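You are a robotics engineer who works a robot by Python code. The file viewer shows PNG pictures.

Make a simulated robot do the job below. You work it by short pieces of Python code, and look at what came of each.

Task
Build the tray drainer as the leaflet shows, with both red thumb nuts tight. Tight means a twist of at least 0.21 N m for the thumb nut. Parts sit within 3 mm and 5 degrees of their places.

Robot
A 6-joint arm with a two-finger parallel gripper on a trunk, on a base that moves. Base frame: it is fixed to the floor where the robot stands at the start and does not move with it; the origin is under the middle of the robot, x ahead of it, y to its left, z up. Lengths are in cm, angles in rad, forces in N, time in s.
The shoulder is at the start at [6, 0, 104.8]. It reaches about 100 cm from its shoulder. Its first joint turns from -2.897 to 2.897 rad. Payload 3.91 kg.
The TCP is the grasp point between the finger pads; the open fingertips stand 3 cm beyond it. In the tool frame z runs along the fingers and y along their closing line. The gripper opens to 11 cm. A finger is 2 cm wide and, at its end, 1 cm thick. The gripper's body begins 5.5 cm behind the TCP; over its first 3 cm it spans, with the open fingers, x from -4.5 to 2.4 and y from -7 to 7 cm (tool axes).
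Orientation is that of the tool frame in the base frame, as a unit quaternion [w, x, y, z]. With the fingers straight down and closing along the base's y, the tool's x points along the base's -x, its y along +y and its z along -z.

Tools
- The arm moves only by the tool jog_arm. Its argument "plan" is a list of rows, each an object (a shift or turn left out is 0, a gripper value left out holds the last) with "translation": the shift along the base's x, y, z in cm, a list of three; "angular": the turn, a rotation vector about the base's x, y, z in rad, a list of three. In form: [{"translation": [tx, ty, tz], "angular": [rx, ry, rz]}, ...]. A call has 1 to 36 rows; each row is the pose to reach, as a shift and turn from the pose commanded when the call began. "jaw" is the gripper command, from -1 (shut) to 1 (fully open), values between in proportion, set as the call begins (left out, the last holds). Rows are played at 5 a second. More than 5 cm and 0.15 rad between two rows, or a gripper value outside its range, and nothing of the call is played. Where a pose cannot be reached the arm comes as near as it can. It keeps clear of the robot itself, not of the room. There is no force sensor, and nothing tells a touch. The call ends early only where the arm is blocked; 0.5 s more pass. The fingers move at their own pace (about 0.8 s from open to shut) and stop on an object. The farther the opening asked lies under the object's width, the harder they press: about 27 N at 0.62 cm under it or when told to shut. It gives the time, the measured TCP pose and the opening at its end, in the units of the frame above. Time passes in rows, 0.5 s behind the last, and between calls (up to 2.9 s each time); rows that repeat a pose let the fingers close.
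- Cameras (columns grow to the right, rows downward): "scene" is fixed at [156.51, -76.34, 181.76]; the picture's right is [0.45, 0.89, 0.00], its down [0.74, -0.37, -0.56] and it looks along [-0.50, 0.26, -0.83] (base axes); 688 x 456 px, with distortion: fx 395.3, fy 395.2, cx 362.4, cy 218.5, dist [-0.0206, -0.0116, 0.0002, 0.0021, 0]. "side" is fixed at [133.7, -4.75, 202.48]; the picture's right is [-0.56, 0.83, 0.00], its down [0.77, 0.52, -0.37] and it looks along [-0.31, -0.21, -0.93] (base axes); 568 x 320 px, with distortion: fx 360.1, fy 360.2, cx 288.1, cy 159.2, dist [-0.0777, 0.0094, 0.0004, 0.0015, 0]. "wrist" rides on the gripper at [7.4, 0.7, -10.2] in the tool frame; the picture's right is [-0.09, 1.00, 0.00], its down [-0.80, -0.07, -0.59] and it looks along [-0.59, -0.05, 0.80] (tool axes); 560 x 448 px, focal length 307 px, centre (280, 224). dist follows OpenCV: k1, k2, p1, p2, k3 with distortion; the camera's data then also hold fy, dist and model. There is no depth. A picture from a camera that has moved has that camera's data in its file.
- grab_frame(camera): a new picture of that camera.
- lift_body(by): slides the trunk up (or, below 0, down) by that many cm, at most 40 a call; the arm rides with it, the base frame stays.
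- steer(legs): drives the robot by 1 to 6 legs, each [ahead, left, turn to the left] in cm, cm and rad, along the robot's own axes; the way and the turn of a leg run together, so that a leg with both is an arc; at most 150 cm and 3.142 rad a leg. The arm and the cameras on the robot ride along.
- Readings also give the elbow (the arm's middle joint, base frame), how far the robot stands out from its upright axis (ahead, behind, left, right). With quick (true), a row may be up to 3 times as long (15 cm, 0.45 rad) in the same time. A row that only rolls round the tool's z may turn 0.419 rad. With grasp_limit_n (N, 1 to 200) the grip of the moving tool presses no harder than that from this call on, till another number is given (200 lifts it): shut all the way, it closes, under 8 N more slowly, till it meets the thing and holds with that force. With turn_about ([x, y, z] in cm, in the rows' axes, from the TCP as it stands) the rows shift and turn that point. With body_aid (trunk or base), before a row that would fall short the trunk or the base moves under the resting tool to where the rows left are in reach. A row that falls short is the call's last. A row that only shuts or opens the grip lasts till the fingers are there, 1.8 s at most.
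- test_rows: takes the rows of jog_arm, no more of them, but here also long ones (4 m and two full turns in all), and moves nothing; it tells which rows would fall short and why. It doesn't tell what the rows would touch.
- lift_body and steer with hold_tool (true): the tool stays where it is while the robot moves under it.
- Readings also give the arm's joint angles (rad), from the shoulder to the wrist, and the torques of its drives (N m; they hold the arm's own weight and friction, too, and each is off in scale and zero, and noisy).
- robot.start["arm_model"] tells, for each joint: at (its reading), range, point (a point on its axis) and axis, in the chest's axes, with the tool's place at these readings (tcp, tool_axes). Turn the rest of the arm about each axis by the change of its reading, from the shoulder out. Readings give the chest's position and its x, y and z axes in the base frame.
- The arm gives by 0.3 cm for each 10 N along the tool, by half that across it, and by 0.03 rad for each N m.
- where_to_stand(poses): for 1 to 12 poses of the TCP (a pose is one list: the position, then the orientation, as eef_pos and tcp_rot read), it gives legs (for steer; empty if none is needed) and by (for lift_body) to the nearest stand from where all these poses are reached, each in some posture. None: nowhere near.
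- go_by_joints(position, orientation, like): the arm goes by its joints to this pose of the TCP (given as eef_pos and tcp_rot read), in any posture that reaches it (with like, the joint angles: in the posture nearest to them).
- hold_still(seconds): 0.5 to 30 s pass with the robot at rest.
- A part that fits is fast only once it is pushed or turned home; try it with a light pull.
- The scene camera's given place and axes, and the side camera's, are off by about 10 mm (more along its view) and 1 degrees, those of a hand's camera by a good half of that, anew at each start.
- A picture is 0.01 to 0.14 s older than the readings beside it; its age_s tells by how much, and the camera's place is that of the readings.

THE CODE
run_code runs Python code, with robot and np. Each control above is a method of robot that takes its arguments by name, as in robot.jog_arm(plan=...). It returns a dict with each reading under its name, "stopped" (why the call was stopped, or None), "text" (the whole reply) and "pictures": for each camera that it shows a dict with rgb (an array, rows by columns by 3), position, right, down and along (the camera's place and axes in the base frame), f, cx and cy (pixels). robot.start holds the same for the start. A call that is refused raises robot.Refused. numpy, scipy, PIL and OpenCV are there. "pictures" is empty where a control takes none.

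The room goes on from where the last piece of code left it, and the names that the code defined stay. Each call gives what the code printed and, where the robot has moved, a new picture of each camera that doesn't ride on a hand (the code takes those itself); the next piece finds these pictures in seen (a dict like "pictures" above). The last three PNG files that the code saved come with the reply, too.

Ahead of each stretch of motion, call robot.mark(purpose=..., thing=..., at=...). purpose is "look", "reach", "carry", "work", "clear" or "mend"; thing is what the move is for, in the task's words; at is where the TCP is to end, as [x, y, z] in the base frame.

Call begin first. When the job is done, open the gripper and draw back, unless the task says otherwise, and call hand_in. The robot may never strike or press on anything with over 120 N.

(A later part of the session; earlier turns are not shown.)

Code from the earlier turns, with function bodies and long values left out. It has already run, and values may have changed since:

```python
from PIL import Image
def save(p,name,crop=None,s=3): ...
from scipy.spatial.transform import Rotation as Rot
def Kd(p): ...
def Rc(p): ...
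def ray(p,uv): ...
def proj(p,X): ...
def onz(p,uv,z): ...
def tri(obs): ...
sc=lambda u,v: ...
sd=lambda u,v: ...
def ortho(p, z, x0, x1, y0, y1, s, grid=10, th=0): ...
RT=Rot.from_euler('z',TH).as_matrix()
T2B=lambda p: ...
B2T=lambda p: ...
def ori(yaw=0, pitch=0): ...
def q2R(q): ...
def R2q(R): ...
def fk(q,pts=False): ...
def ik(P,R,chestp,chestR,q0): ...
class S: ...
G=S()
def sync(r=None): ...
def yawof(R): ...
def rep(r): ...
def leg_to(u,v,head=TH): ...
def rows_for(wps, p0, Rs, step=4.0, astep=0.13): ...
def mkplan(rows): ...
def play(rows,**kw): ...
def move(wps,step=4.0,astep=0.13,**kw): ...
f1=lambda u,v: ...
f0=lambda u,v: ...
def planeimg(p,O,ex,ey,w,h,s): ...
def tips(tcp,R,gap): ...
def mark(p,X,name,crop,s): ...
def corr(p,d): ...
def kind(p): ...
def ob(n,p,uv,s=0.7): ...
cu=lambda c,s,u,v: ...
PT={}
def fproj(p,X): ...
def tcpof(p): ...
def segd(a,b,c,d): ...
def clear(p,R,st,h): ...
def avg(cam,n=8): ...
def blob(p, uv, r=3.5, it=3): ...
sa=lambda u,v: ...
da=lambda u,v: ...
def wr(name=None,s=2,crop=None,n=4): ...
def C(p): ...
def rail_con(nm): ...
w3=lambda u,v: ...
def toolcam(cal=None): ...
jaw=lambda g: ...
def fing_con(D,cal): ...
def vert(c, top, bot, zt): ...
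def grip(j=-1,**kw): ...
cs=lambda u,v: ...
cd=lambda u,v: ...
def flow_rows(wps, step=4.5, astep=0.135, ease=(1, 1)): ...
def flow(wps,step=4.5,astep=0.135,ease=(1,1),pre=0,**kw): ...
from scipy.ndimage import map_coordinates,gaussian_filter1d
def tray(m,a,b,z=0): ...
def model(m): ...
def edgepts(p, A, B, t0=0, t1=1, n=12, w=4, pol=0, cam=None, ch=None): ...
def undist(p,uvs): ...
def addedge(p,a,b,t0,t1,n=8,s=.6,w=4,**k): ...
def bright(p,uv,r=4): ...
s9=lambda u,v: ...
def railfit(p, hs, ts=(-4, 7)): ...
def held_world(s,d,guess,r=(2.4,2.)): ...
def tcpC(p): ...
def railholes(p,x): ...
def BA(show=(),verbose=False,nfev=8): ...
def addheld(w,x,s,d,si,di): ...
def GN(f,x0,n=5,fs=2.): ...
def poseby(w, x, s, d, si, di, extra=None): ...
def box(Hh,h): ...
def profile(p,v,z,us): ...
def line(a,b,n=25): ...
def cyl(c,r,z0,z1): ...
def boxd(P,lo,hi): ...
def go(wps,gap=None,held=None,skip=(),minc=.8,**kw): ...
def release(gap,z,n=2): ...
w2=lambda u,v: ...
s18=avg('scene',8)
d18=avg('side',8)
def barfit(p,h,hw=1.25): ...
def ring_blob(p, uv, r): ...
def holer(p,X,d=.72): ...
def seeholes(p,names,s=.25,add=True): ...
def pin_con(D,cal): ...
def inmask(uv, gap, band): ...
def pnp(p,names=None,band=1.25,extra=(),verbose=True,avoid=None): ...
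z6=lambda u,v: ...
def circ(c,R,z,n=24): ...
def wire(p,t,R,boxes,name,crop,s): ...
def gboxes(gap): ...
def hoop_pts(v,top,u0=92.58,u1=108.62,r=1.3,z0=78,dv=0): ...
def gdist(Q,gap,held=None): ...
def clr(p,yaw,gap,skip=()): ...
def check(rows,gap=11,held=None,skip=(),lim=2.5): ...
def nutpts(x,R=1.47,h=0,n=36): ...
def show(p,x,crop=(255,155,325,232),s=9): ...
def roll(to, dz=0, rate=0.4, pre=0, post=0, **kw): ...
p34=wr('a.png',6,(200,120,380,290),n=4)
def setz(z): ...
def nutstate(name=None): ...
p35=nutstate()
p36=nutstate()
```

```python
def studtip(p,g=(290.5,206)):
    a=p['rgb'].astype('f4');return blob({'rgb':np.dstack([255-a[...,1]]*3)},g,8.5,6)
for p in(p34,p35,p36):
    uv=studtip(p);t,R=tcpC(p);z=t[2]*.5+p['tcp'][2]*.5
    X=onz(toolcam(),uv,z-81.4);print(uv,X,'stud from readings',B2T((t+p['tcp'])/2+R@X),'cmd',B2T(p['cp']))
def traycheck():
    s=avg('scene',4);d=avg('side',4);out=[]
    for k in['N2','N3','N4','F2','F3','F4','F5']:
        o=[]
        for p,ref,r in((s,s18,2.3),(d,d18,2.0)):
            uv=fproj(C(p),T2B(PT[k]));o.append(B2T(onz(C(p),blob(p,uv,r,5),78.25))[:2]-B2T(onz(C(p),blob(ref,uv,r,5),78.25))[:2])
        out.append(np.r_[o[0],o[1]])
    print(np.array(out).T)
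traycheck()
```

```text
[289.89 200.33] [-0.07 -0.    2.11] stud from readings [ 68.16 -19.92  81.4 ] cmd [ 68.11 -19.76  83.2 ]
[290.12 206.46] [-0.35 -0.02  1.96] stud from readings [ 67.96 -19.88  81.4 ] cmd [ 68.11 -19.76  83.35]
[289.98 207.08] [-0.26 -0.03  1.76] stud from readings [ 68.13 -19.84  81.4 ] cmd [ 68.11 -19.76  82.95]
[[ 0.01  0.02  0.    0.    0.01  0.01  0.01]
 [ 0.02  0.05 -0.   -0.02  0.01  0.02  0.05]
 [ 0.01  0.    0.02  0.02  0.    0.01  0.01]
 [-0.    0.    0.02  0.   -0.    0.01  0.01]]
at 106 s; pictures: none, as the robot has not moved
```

```python
def rewind(to,xy,z,gap=4.0):
    d=np.radians(to-G.yaw);n=max(1,int(np.ceil(abs(d)/.4)));sh=T2B([xy[0],xy[1],z])-G.p
    plan=[{'translation':[float(x) for x in sh],'angular':[0,0,float(d*f)]} for f in [0,0]+[(i+1)/n for i in range(n)]]
    r=robot.jog_arm(plan=plan,jaw=jaw(gap))
    G.p=G.p+sh;G.R=Rot.from_rotvec([0,0,d]).as_matrix()@G.R;G.yaw=to;rep(r)
    if r['stopped']: print(r['text'])
def offset(p):
    uv=studtip(p);t,R=tcpC(p);z=t[2]*.5+p['tcp'][2]*.5;X=onz(toolcam(),uv,z-81.4);o=(RT.T@R@X)[:2];print('stud in tool',X,'offset',o);return o
def pair(ps,name='a.png'):
    Image.fromarray(np.hstack([np.array(Image.fromarray(p['rgb']).crop((220,130,360,260)).resize((700,650),Image.LANCZOS)) for p in ps])).save(name)
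rewind(228,(68.0,-19.94),83.15)
p37=nutstate();o=offset(p37)
if np.linalg.norm(o)<.2:
    grip();roll(-102,dz=setz(82.8));p38=nutstate();offset(p38);pair([p37,p38])
else: pair([p37])
```

```text
t 110.3 TCP(T) [ 68.12 -19.91  83.04] cmd [ 68.   -19.94  83.15] yaw -131.9 zaxis [-0.008, -0.002, -1.0] gap 4.04 stop None
   q [-1.119, 1.086, 0.0, 1.122, 0.007, 0.937, -2.859] tq [0.43, -26.06, -1.15, -6.26, -0.81, -0.01, 0.06]
pic 38 tcp from pic [ 68.22 -20.02  83.18] yaw -131.92 [-0.0064, -0.0011, -1.0]
stud in tool [ 0.05 -0.15  1.71] offset [-0.08  0.13]
t 111.4 TCP(T) [ 67.97 -19.95  83.2 ] cmd [ 68.   -19.94  83.15] yaw -131.9 zaxis [-0.005, 0.003, -1.0] gap 2.82 stop None
   q [-1.121, 1.082, 0.0, 1.127, 0.005, 0.929, -2.857] tq [2.19, -26.64, -0.99, -5.8, -1.31, 0.12, 0.05]
t 114.9 TCP(T) [ 68.08 -19.97  83.03] cmd [ 68.   -19.94  82.8 ] yaw -102.0 zaxis [-0.001, -0.003, -1.0] gap 2.85 stop None
   q [-1.121, 1.089, 0.0, 1.122, 0.0, 0.929, 2.906] tq [0.37, -21.93, -0.96, -4.65, -0.61, -0.31, 0.07]
pic 39 tcp from pic [ 68.16 -19.84  83.1 ] yaw -102.02 [0.0012, 0.0018, -1.0]
stud in tool [ 0.13 -0.02  1.67] offset [0.01 0.14]
at 115 s; pictures: scene, side, a.png
```

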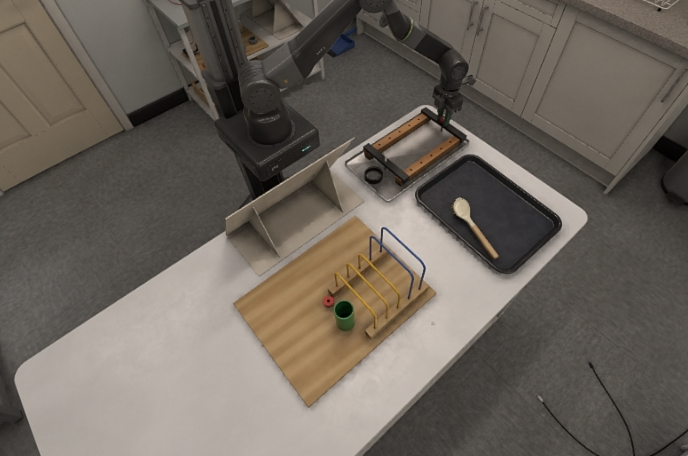

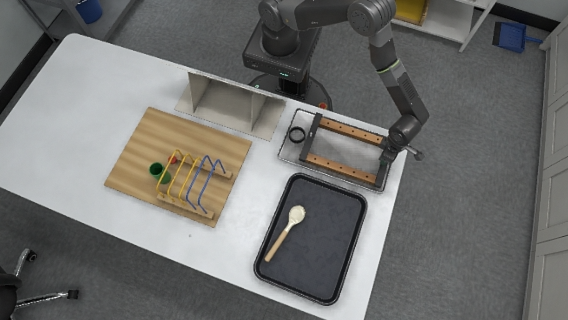

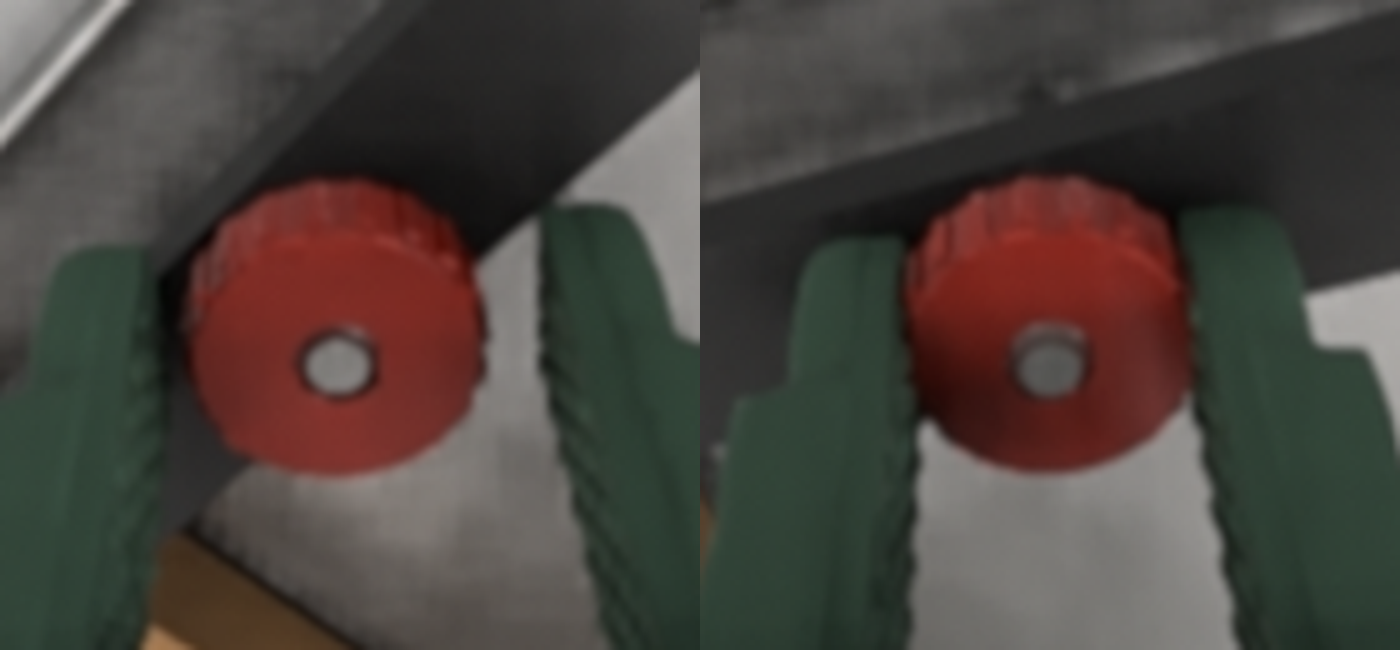

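```python
def protr(p):
    # stud tip row against the nut's far outline: grows as the nut goes down
    a=p['rgb'].astype('f4');uv=studtip(p);red=a[...,0]-a[...,1]
    rows=np.arange(uv[1]+10,uv[1]+32,.1);pr=map_coordinates(red,[rows,uv[0]+(rows-uv[1])*.06],order=1);i=np.argmax(pr<.5*pr[:40].mean())
    return round(float(rows[i]-uv[1]),1)
print([protr(p) for p in(p34,p35,p36,p37,p38)])
def stroke(xy,z,hi,lo,N=14,dz=-.25):
    rewind(hi,xy,z)
    r=roll(lo,dz=dz,pre=1,jaw=-1,grasp_limit_n=N)
    p=nutstate();offset(p);print('   far edge - tip',protr(p),'twist',r['joint torques'][6]);return p
ps=[]
for z in(82.95,82.85):
    ps.append(stroke((68.0,-19.87),z,228,-102))
    if G.r['joint torques'][6]>.17: break
pair(ps)
```

```text
[22.7, 23.2, 22.1, 22.2, 22.4]
t 118.7 TCP(T) [ 68.06 -19.65  82.92] cmd [ 68.   -19.87  82.95] yaw -131.8 zaxis [-0.003, -0.005, -1.0] gap 4.04 stop None
   q [-1.124, 1.094, 0.0, 1.115, 0.0, 0.937, -2.854] tq [-0.14, -26.19, -1.06, -6.08, -0.79, 0.06, 0.04]
t 123.2 TCP(T) [ 68.16 -19.77  82.82] cmd [ 68.   -19.87  82.7 ] yaw -101.9 zaxis [0.002, -0.003, -1.0] gap 2.85 stop None
   q [-1.122, 1.093, 0.0, 1.119, -0.002, 0.929, 2.908] tq [2.09, -24.34, -1.28, -5.52, -1.07, 0.24, -0.02]
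pic 40 tcp from pic [ 68.1  -19.65  82.82] yaw -101.88 [0.0006, -0.0014, -1.0]
stud in tool [ 0.06 -0.04  1.42] offset [-0.03  0.06]
   far edge - tip 22.4 twist -0.02
t 127.0 TCP(T) [ 68.2  -19.8   82.95] cmd [ 68.   -19.87  82.85] yaw -131.9 zaxis [-0.0, -0.006, -1.0] gap 4.06 stop None
   q [-1.122, 1.093, 0.0, 1.117, 0.0, 0.935, -2.852] tq [0.37, -26.64, -0.8, -6.32, -0.82, 0.03, 0.11]
t 131.5 TCP(T) [ 68.12 -19.96  82.84] cmd [ 68.   -19.87  82.6 ] yaw -102.2 zaxis [-0.001, 0.002, -1.0] gap 2.88 stop None
   q [-1.122, 1.094, 0.0, 1.119, 0.0, 0.927, 2.911] tq [0.74, -22.6, -1.08, -4.71, -0.57, -0.02, 0.0]
pic 41 tcp from pic [ 68.12 -19.76  82.83] yaw -102.26 [0.0016, 0.0012, -1.0]
stud in tool [ 0.07 -0.05  1.43] offset [-0.03  0.08]
   far edge - tip 21.6 twist 0.0
at 131 s; pictures: scene, side, a.png
```

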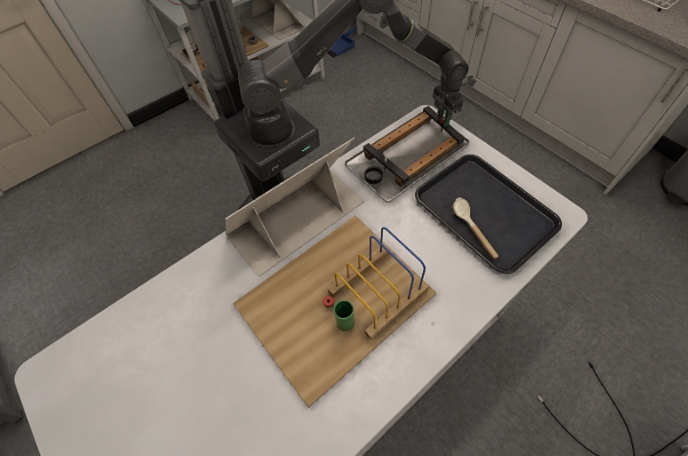

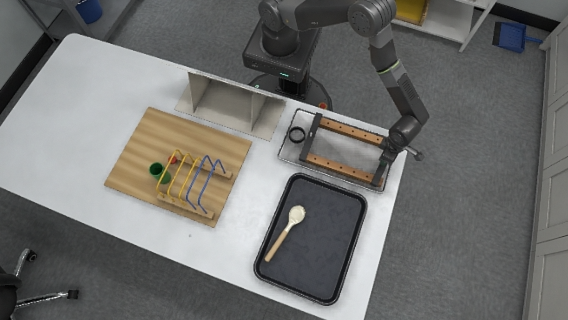

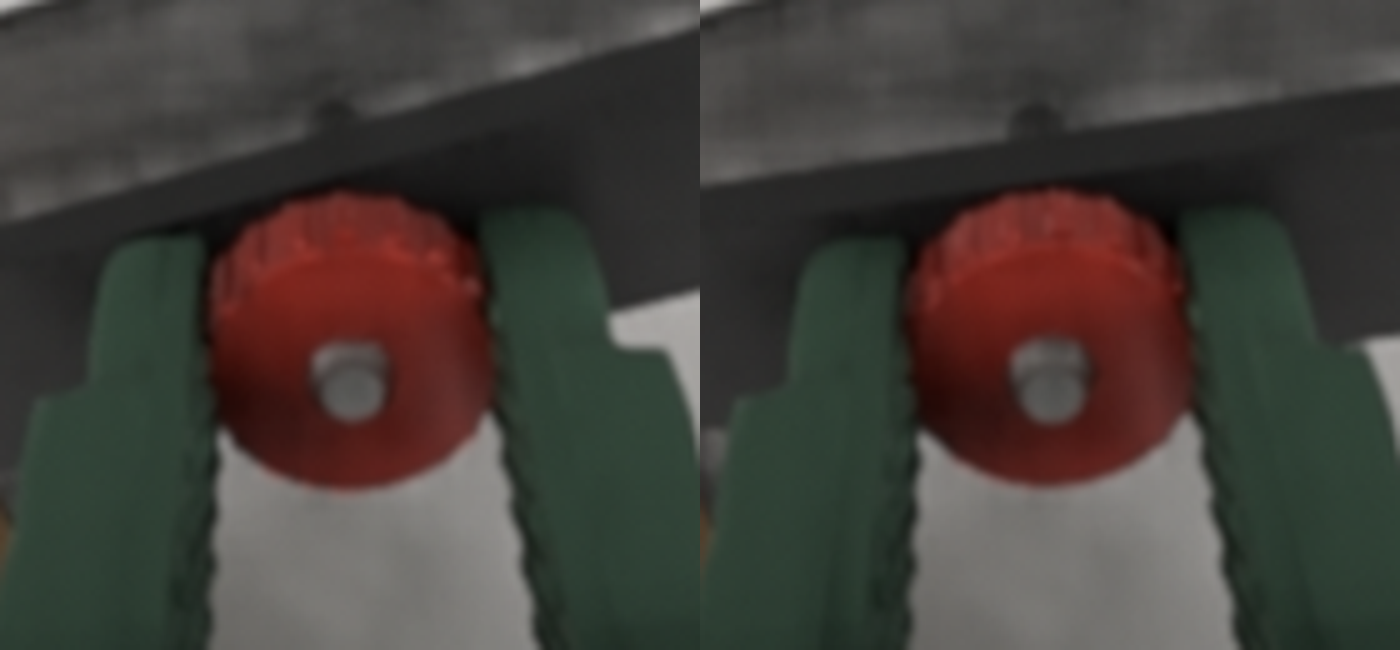

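```python
traycheck()
p39,p40=ps
save(p40,'a.png',(0,0,560,310),3);save(p39,'b.png',(0,0,560,310),3)
s40=avg('scene',6);d40=avg('side',6)
Image.fromarray(np.hstack([np.array(Image.fromarray(s40['rgb']).crop((410,95,480,160)).resize((910,845),Image.LANCZOS)),np.array(Image.fromarray(d40['rgb']).crop((355,130,410,195)).resize((715,845),Image.LANCZOS))])).save('c.png')
```

```text
[[-0.    0.04  0.04 -0.01 -0.03 -0.03 -0.05]
 [-0.01  0.03  0.   -0.    0.   -0.01  0.05]
 [ 0.01  0.01  0.04 -0.01 -0.04 -0.06 -0.05]
 [-0.01 -0.01  0.01  0.01 -0.03  0.02  0.01]]
at 131 s; pictures: a.png, b.png, c.png
```

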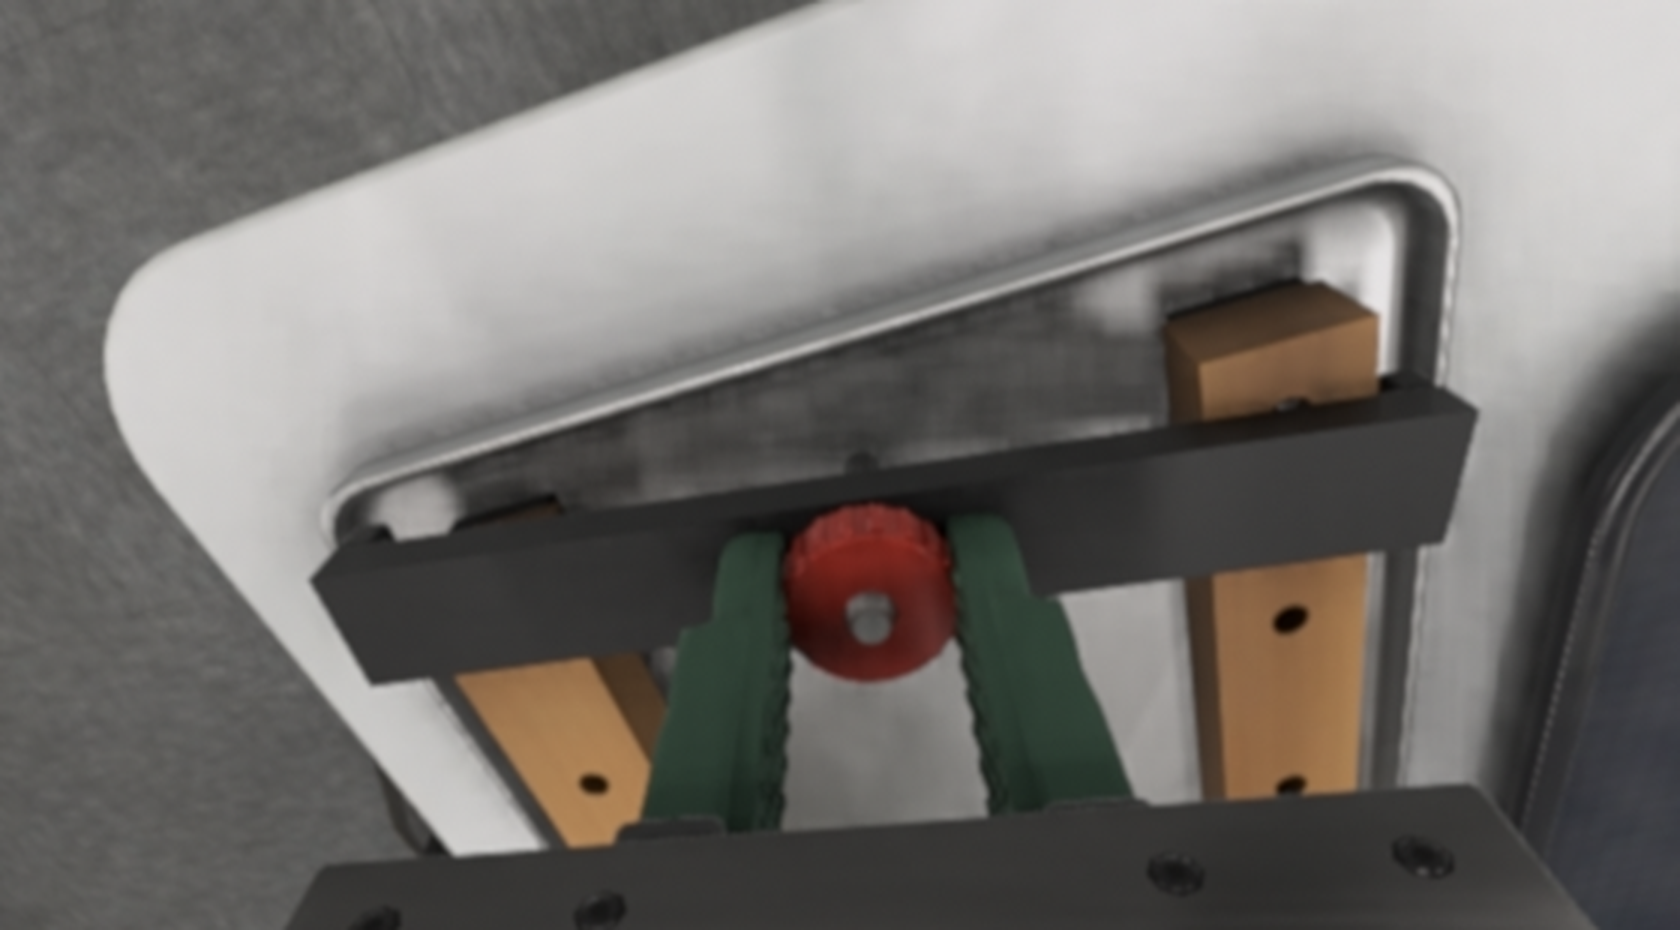

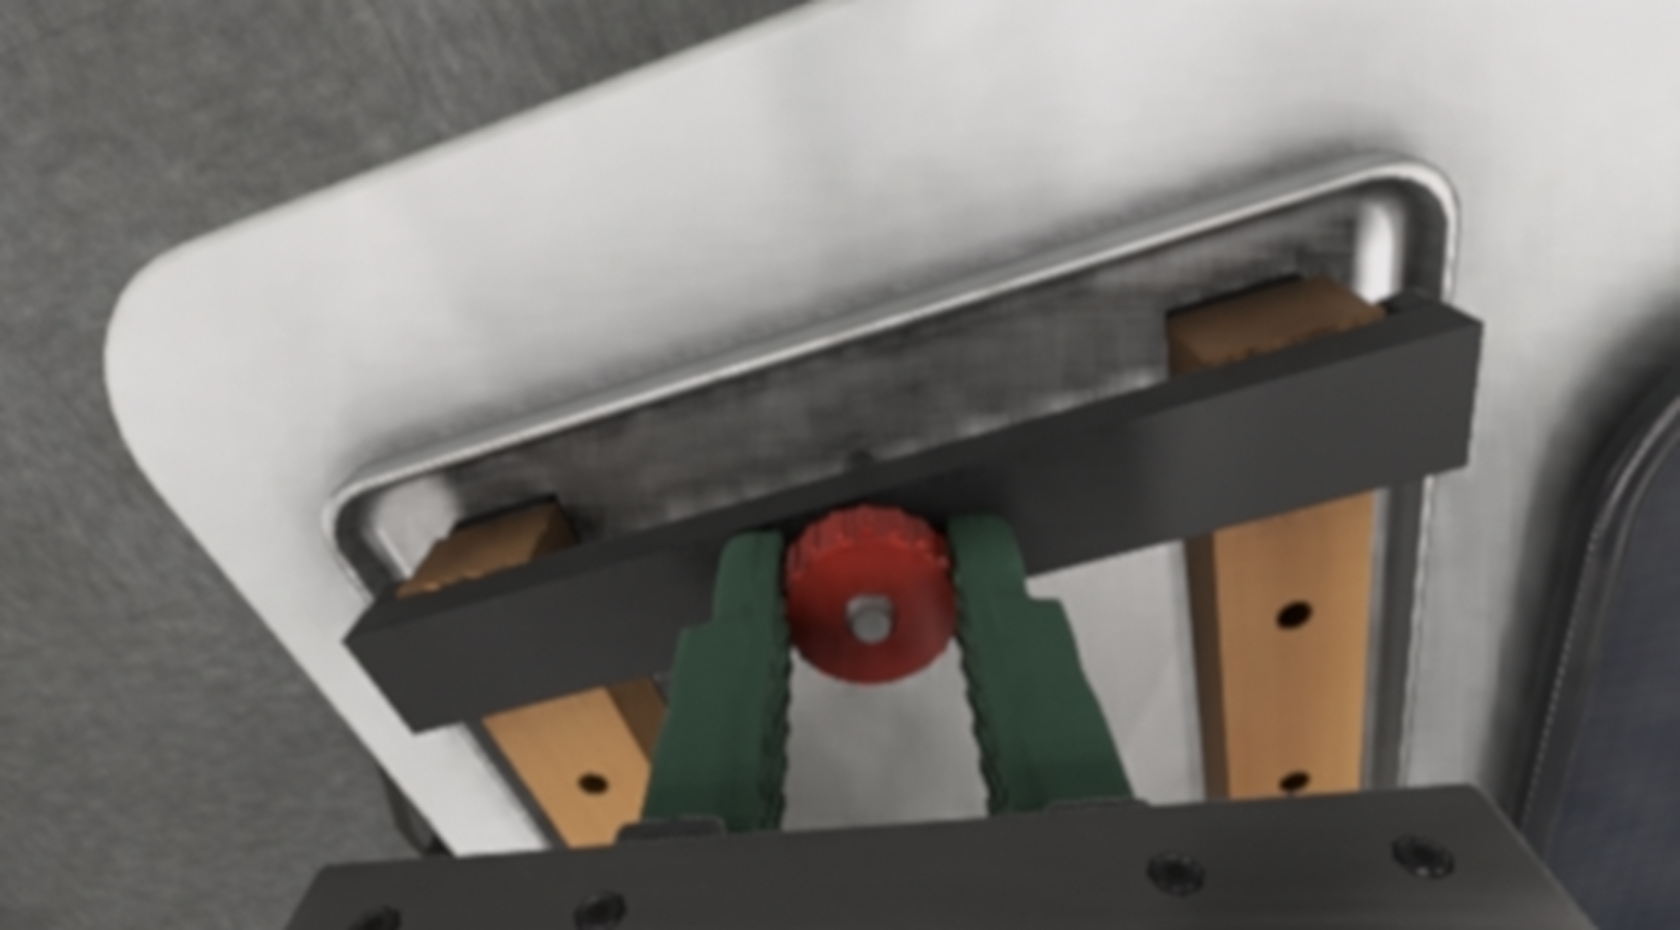

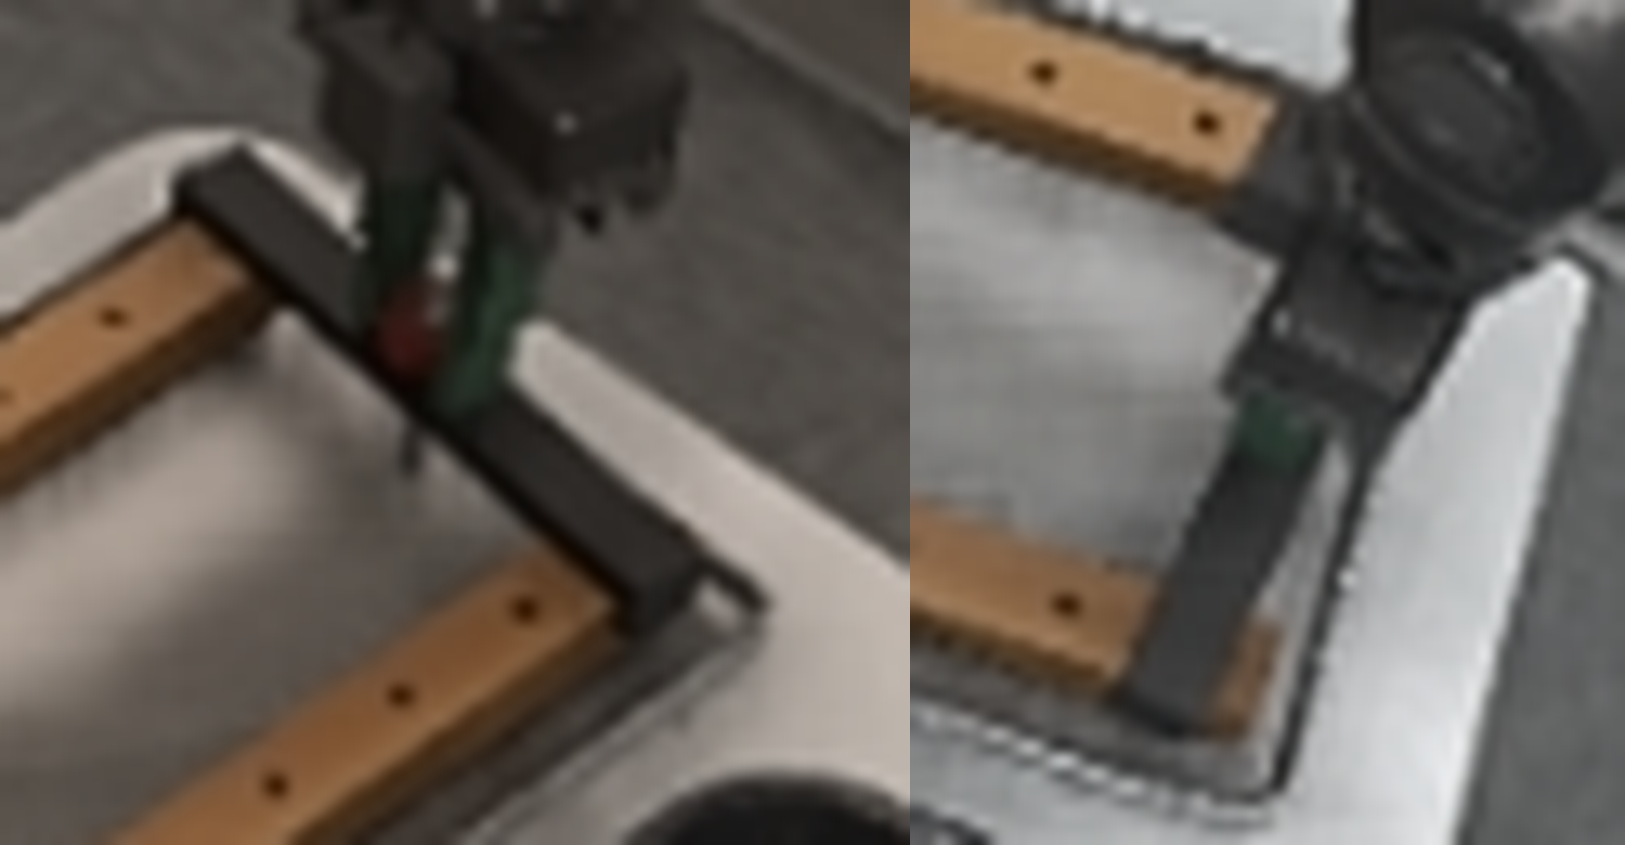

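```python
tc=toolcam()
for p,cs_ in((p39,[(343,640),(416,734),(1483,322),(1468,464)]),(p40,[(311,580),(372,685),(1478,410),(1444,541)])):
    t,R=pnp(p,band=1.6,names=['N5','N6','F5','F6'])
    for z in(79.3,79.45,79.6):
        X=np.array([B2T(onz(C(p),w3(*a),z)) for a in cs_]);d=(X[2]+X[3]-X[0]-X[1])/2
        print(z,'len %.2f'%np.linalg.norm(d),'width %.2f %.2f'%(np.linalg.norm(X[0]-X[1]),np.linalg.norm(X[2]-X[3])),'yaw %.1f'%np.degrees(np.arctan2(d[1],d[0])),X.mean(0),'tips',t[2]-3)
ims=[]
for p in(p34,p39,p40):
    ims.append(np.array(Image.fromarray(np.clip(255*(p['rgb']/255.)**.55,0,255).astype('u1')).crop((250,150,330,235)).resize((640,680),Image.LANCZOS)))
Image.fromarray(np.hstack(ims)).save('a.png')
```

```text
pnp {'N6': 0.1, 'F6': 0.1} corr [ 0.07 -0.01 -0.03] [0.02 0.06 0.07]
  tcp [ 68.19 -19.65  82.83] cmd [ 68.   -19.87  82.6 ] yaw -101.91 [0.0021, -0.0016, -1.0]
79.3 len 20.85 width 2.55 2.53 yaw -0.4 [ 68.28 -19.68  79.3 ] tips 79.83431410734791
79.45 len 20.64 width 2.52 2.50 yaw -0.4 [ 68.3  -19.6   79.45] tips 79.83431410734791
79.6 len 20.43 width 2.50 2.48 yaw -0.4 [ 68.32 -19.52  79.6 ] tips 79.83431410734791
pnp {'N6': 0.1, 'F6': 0.2} corr [ 0.07 -0.12 -0.21] [ 0.03  0.06 -0.37]
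  tcp [ 68.26 -19.57  82.92] cmd [ 68.   -19.87  82.6 ] yaw -101.93 [-0.0011, 0.0026, -1.0]
79.3 len 21.03 width 2.53 2.53 yaw -8.3 [ 68.3 -19.7  79.3] tips 79.92301209821359
79.45 len 20.82 width 2.51 2.50 yaw -8.3 [ 68.32 -19.61  79.45] tips 79.92301209821359
79.6 len 20.61 width 2.48 2.48 yaw -8.3 [ 68.34 -19.53  79.6 ] tips 79.92301209821359
at 131 s; pictures: a.png
```

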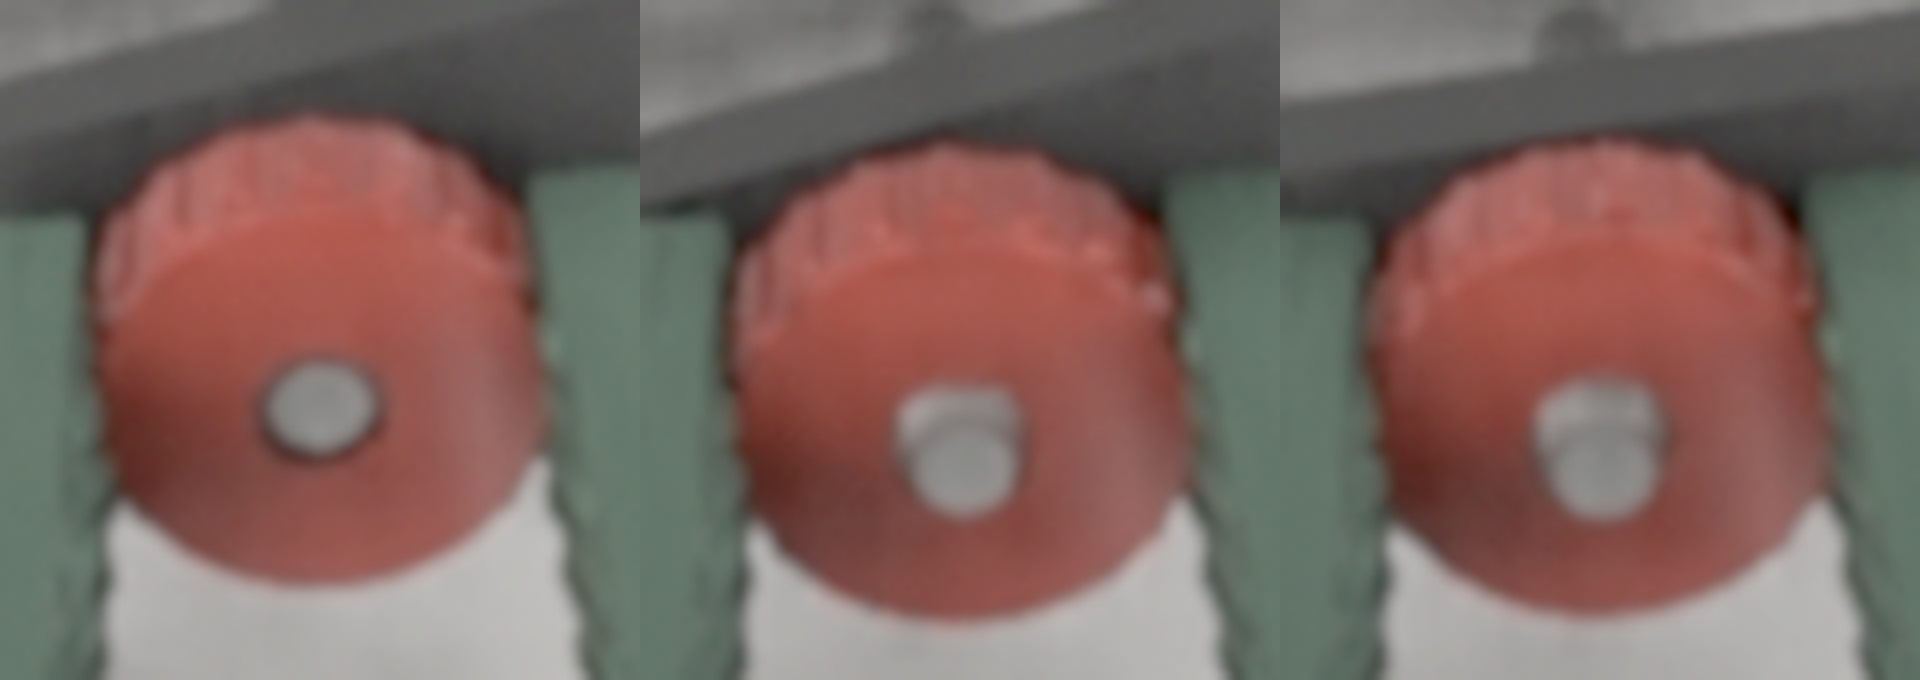

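```python
def knurl(p,ztop,x0=None):
    # unwrapped side of the nut (tool frame), angle 0 towards the camera
    tc=toolcam();X=offset_tool(p) if x0 is None else x0
    a=np.radians(np.arange(-60,60,.25));zs=np.linspace(ztop+.05,ztop+1.25,40)
    P=np.stack([X[0]+1.5*np.cos(a)[None]+0*zs[:,None],X[1]+1.5*np.sin(a)[None]+0*zs[:,None],zs[:,None]+0*a[None]],-1);uv=fproj(tc,P)
    return np.stack([map_coordinates(p['rgb'][...,c].astype('f4'),[uv[...,1],uv[...,0]],order=3) for c in range(3)],-1)
def kshow(ps,ztop,x0,name='a.png'):
    ims=[knurl(p,ztop,x0) for p in ps];out=[]
    for im in ims:
        g=im[...,0];g=g-gaussian_filter1d(g,30,axis=1);out+=[np.repeat(np.clip(128+g*5,0,255),2,0),np.zeros((4,g.shape[1]))]
    Image.fromarray(np.vstack(out).astype('u1')).resize((1440,len(ps)*168)).save(name)
    pr=[(im[8:30,:,0].mean(0)) for im in ims];pr=[q-gaussian_filter1d(q,30) for q in pr]
    for q0_,q in zip(pr,pr[1:]):
        sh=np.arange(-36,37);c=[np.dot(q0_[80:400],q[80+s_:400+s_])/np.linalg.norm(q0_[80:400])/np.linalg.norm(q[80+s_:400+s_]) for s_ in sh];print('knurl shift deg',sh[np.argmax(c)]*.25,'corr %.2f'%max(c))
p40b=wr(n=10)
roll(-106,rate=.04)
p41=wr(n=10)
kshow([p40b,p41],1.93,(0.0,-.03))
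Image.fromarray(np.hstack([np.array(Image.fromarray(np.clip(255*(p['rgb']/255.)**.55,0,255).astype('u1')).crop((250,150,330,235)).resize((640,680),Image.LANCZOS)) for p in(p40b,p41)])).save('b.png')
```

```text
pic 42 tcp from pic [ 68.12 -19.76  82.83] yaw -102.26 [0.0016, 0.0012, -1.0]
t 132.2 TCP(T) [ 68.11 -19.96  82.83] cmd [ 68.   -19.87  82.6 ] yaw -106.0 zaxis [0.0, 0.0, -1.0] gap 2.88 stop None
   q [-1.122, 1.094, 0.0, 1.121, 0.0, 0.927, 2.979] tq [0.06, -23.69, -1.16, -5.64, -0.19, 0.18, 0.1]
pic 43 tcp from pic [ 68.12 -19.64  82.72] yaw -106.08 [0.0, 0.0015, -1.0]
knurl shift deg 0.25 corr 0.98
at 132 s; pictures: scene, side, a.png, b.png
```

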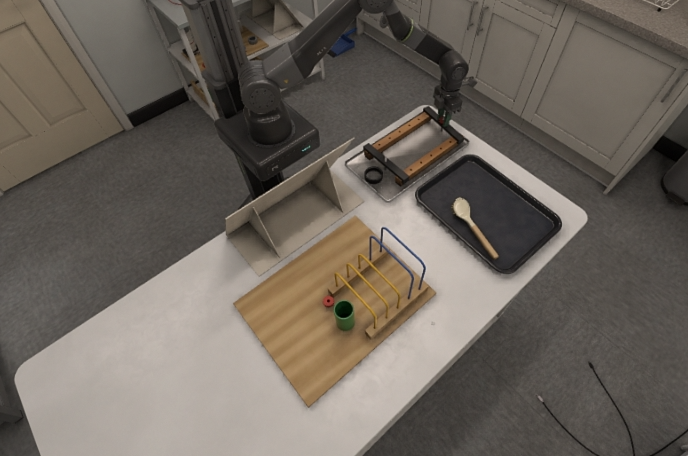

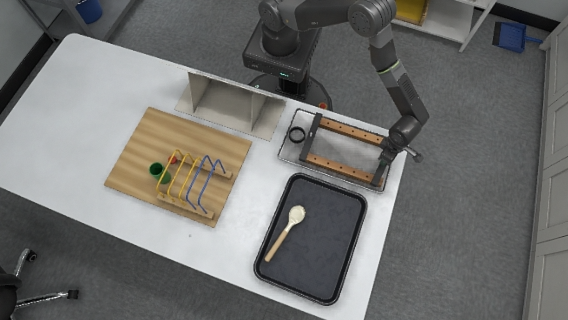

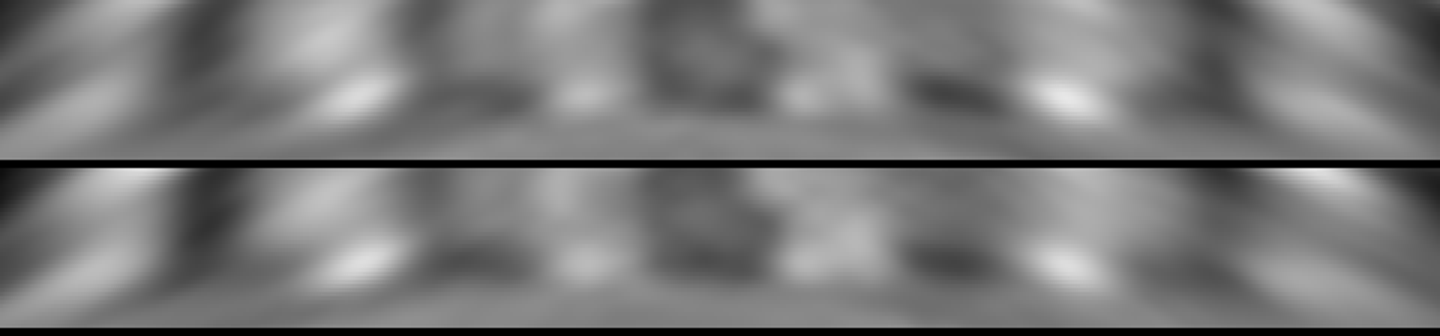

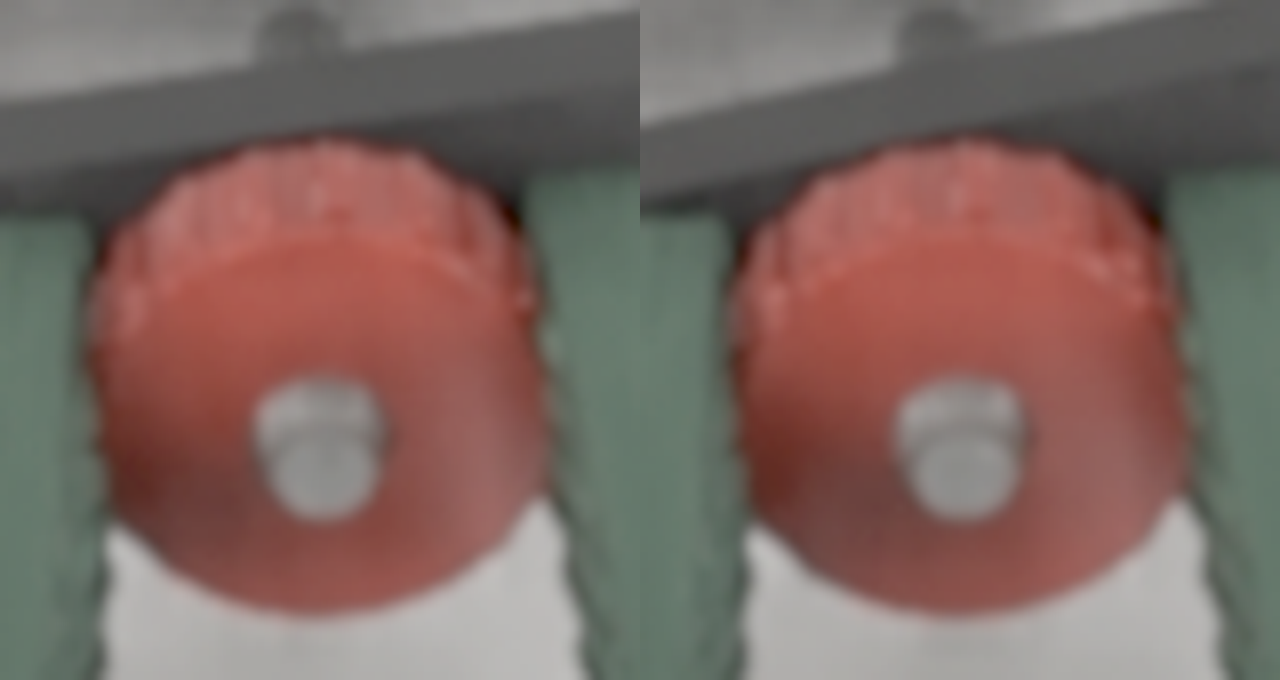

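```python
def baryaw(p,c,z=79.45,side=None):
    # direction of a clamp bar from its edges; c = stud (u,v)
    best=None;cam=C(p);g=p['rgb'].astype('f4').mean(-1)
    def score(th,dv):
        d=np.array([np.cos(th),np.sin(th)]);n=np.array([-d[1],d[0]]);tot=[]
        for sg in(-1,1):
            ts=np.r_[np.linspace(-10,-3,20),np.linspace(3,10,20)]
            A=c+ts[:,None]*d+(sg*1.12+dv)*n;B=c+ts[:,None]*d+(sg*1.42+dv)*n
            ua=fproj(cam,T2B(np.c_[A,0*ts+z]));ub=fproj(cam,T2B(np.c_[B,0*ts+z]))
            ok=np.array([inmask(u,p['gap'],0) for u in ua]) if kind(p)=='wrist' else np.ones(len(ts),bool)
            if ok.any(): tot+=list(np.abs(map_coordinates(g,ub[ok].T[::-1],order=1)-map_coordinates(g,ua[ok].T[::-1],order=1)))
        return np.mean(tot) if tot else 0
    from scipy.optimize import minimize
    c0=max((score(np.radians(a),0),a) for a in np.arange(-11,11,1.))[1]
    r=minimize(lambda x:-score(np.radians(x[0]),x[1]*.1),[c0,0],method='Nelder-Mead',options=dict(xatol=.05,fatol=.05,initial_simplex=[[c0,0],[c0+.7,0],[c0,.7]]))
    print('bar yaw %.1f shift %.2f'%(r.x[0],r.x[1]*.1));return r.x[0]
robot.mark(purpose='mend',thing='first clamp bar',at=[float(x) for x in G.p])
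roll(-96,rate=.09)
p42=wr('a.png',2,(0,0,560,310),n=6)
cL=np.array([68.2,-19.68]);baryaw(p41,cL);baryaw(p42,cL)
kshow([p41,p42],1.93,(0.0,-.03),'b.png')
```

```text
t 133.0 TCP(T) [ 68.12 -19.96  82.84] cmd [ 68.   -19.87  82.6 ] yaw -96.6 zaxis [0.0, 0.0, -1.0] gap 2.88 stop None
   q [-1.122, 1.094, 0.0, 1.119, 0.0, 0.927, 2.813] tq [0.11, -22.42, -0.57, -5.72, -0.54, -0.12, 0.03]
pic 44 tcp from pic [ 68.19 -19.77  82.76] yaw -96.57 [0.0016, -0.0003, -1.0]
bar yaw -8.2 shift 0.12
bar yaw -7.6 shift -0.06
knurl shift deg 0.0 corr 0.98
at 133 s; pictures: scene, side, a.png, b.png
```

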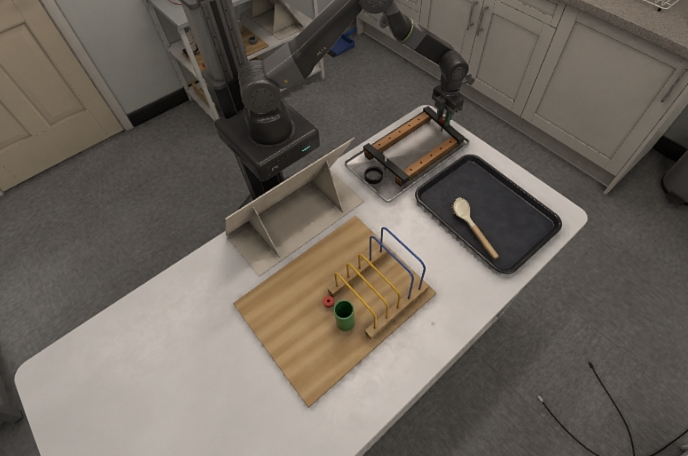

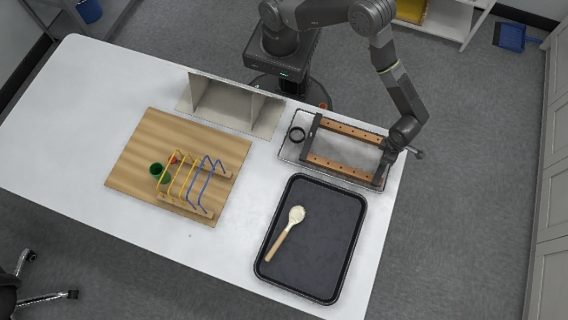

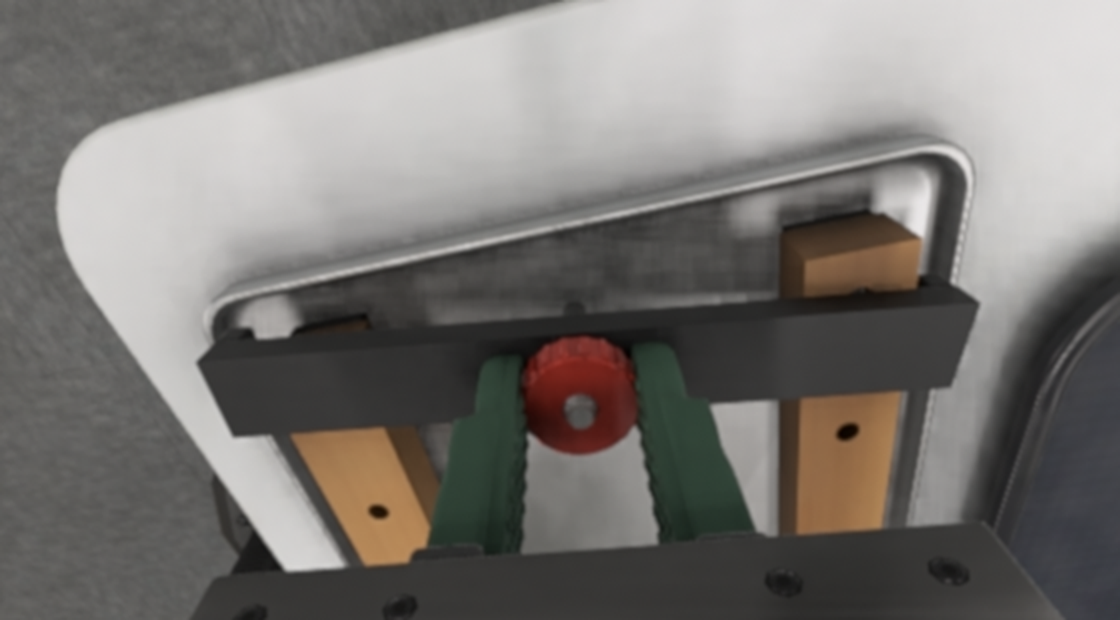

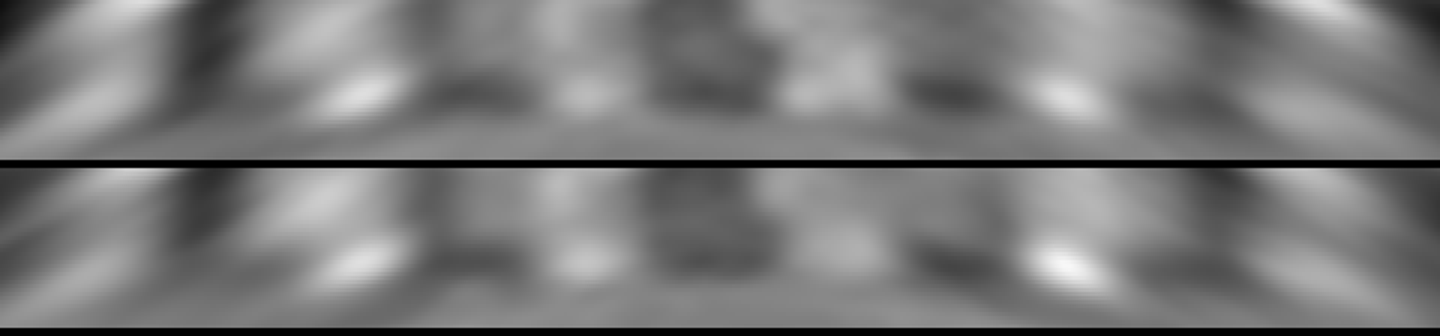

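```python
robot.mark(purpose='mend',thing='first clamp bar',at=[float(x) for x in T2B((76.1,-19.5,81.7))])
rewind(181.5,(68.0,-19.8),83.1,gap=6.8)
flow([(75.0,-19.6,82.9,181.5),(76.0,-19.55,81.75,181.5)],step=3)
grip(grasp_limit_n=12)
p43=wr('a.png',3,(0,0,560,310),n=4)
baryaw(p43,cL)
```

```text
t 136.3 TCP(T) [ 68.24 -19.76  83.1 ] cmd [ 68.  -19.8  83.1] yaw -178.4 zaxis [-0.002, 0.0, -1.0] gap 6.75 stop None
   q [-1.121, 1.089, 0.0, 1.115, 0.003, 0.937, -2.046] tq [0.69, -26.24, -1.27, -6.23, -0.77, -0.09, 0.12]
t 137.6 TCP(T) [ 76.2  -19.45  81.87] cmd [ 76.   -19.55  81.75] yaw -178.6 zaxis [-0.004, -0.002, -1.0] gap 6.75 stop None
   q [-1.014, 1.196, 0.0, 0.913, 0.005, 1.033, -2.147] tq [0.17, -27.89, -1.14, -6.67, -1.01, -0.1, 0.1]
t 140.3 TCP(T) [ 76.11 -19.48  81.69] cmd [ 76.   -19.55  81.75] yaw -178.6 zaxis [-0.002, -0.002, -1.0] gap 2.57 stop None
   q [-1.014, 1.196, 0.0, 0.915, 0.003, 1.03, -2.145] tq [0.18, -27.96, -1.04, -7.1, -0.99, -0.04, 0.12]
pic 45 tcp from pic [ 76.21 -19.44  81.75] yaw -178.68 [-0.0013, 0.0013, -1.0]
bar yaw 3.1 shift -0.09
at 140 s; pictures: scene, side, a.png
```

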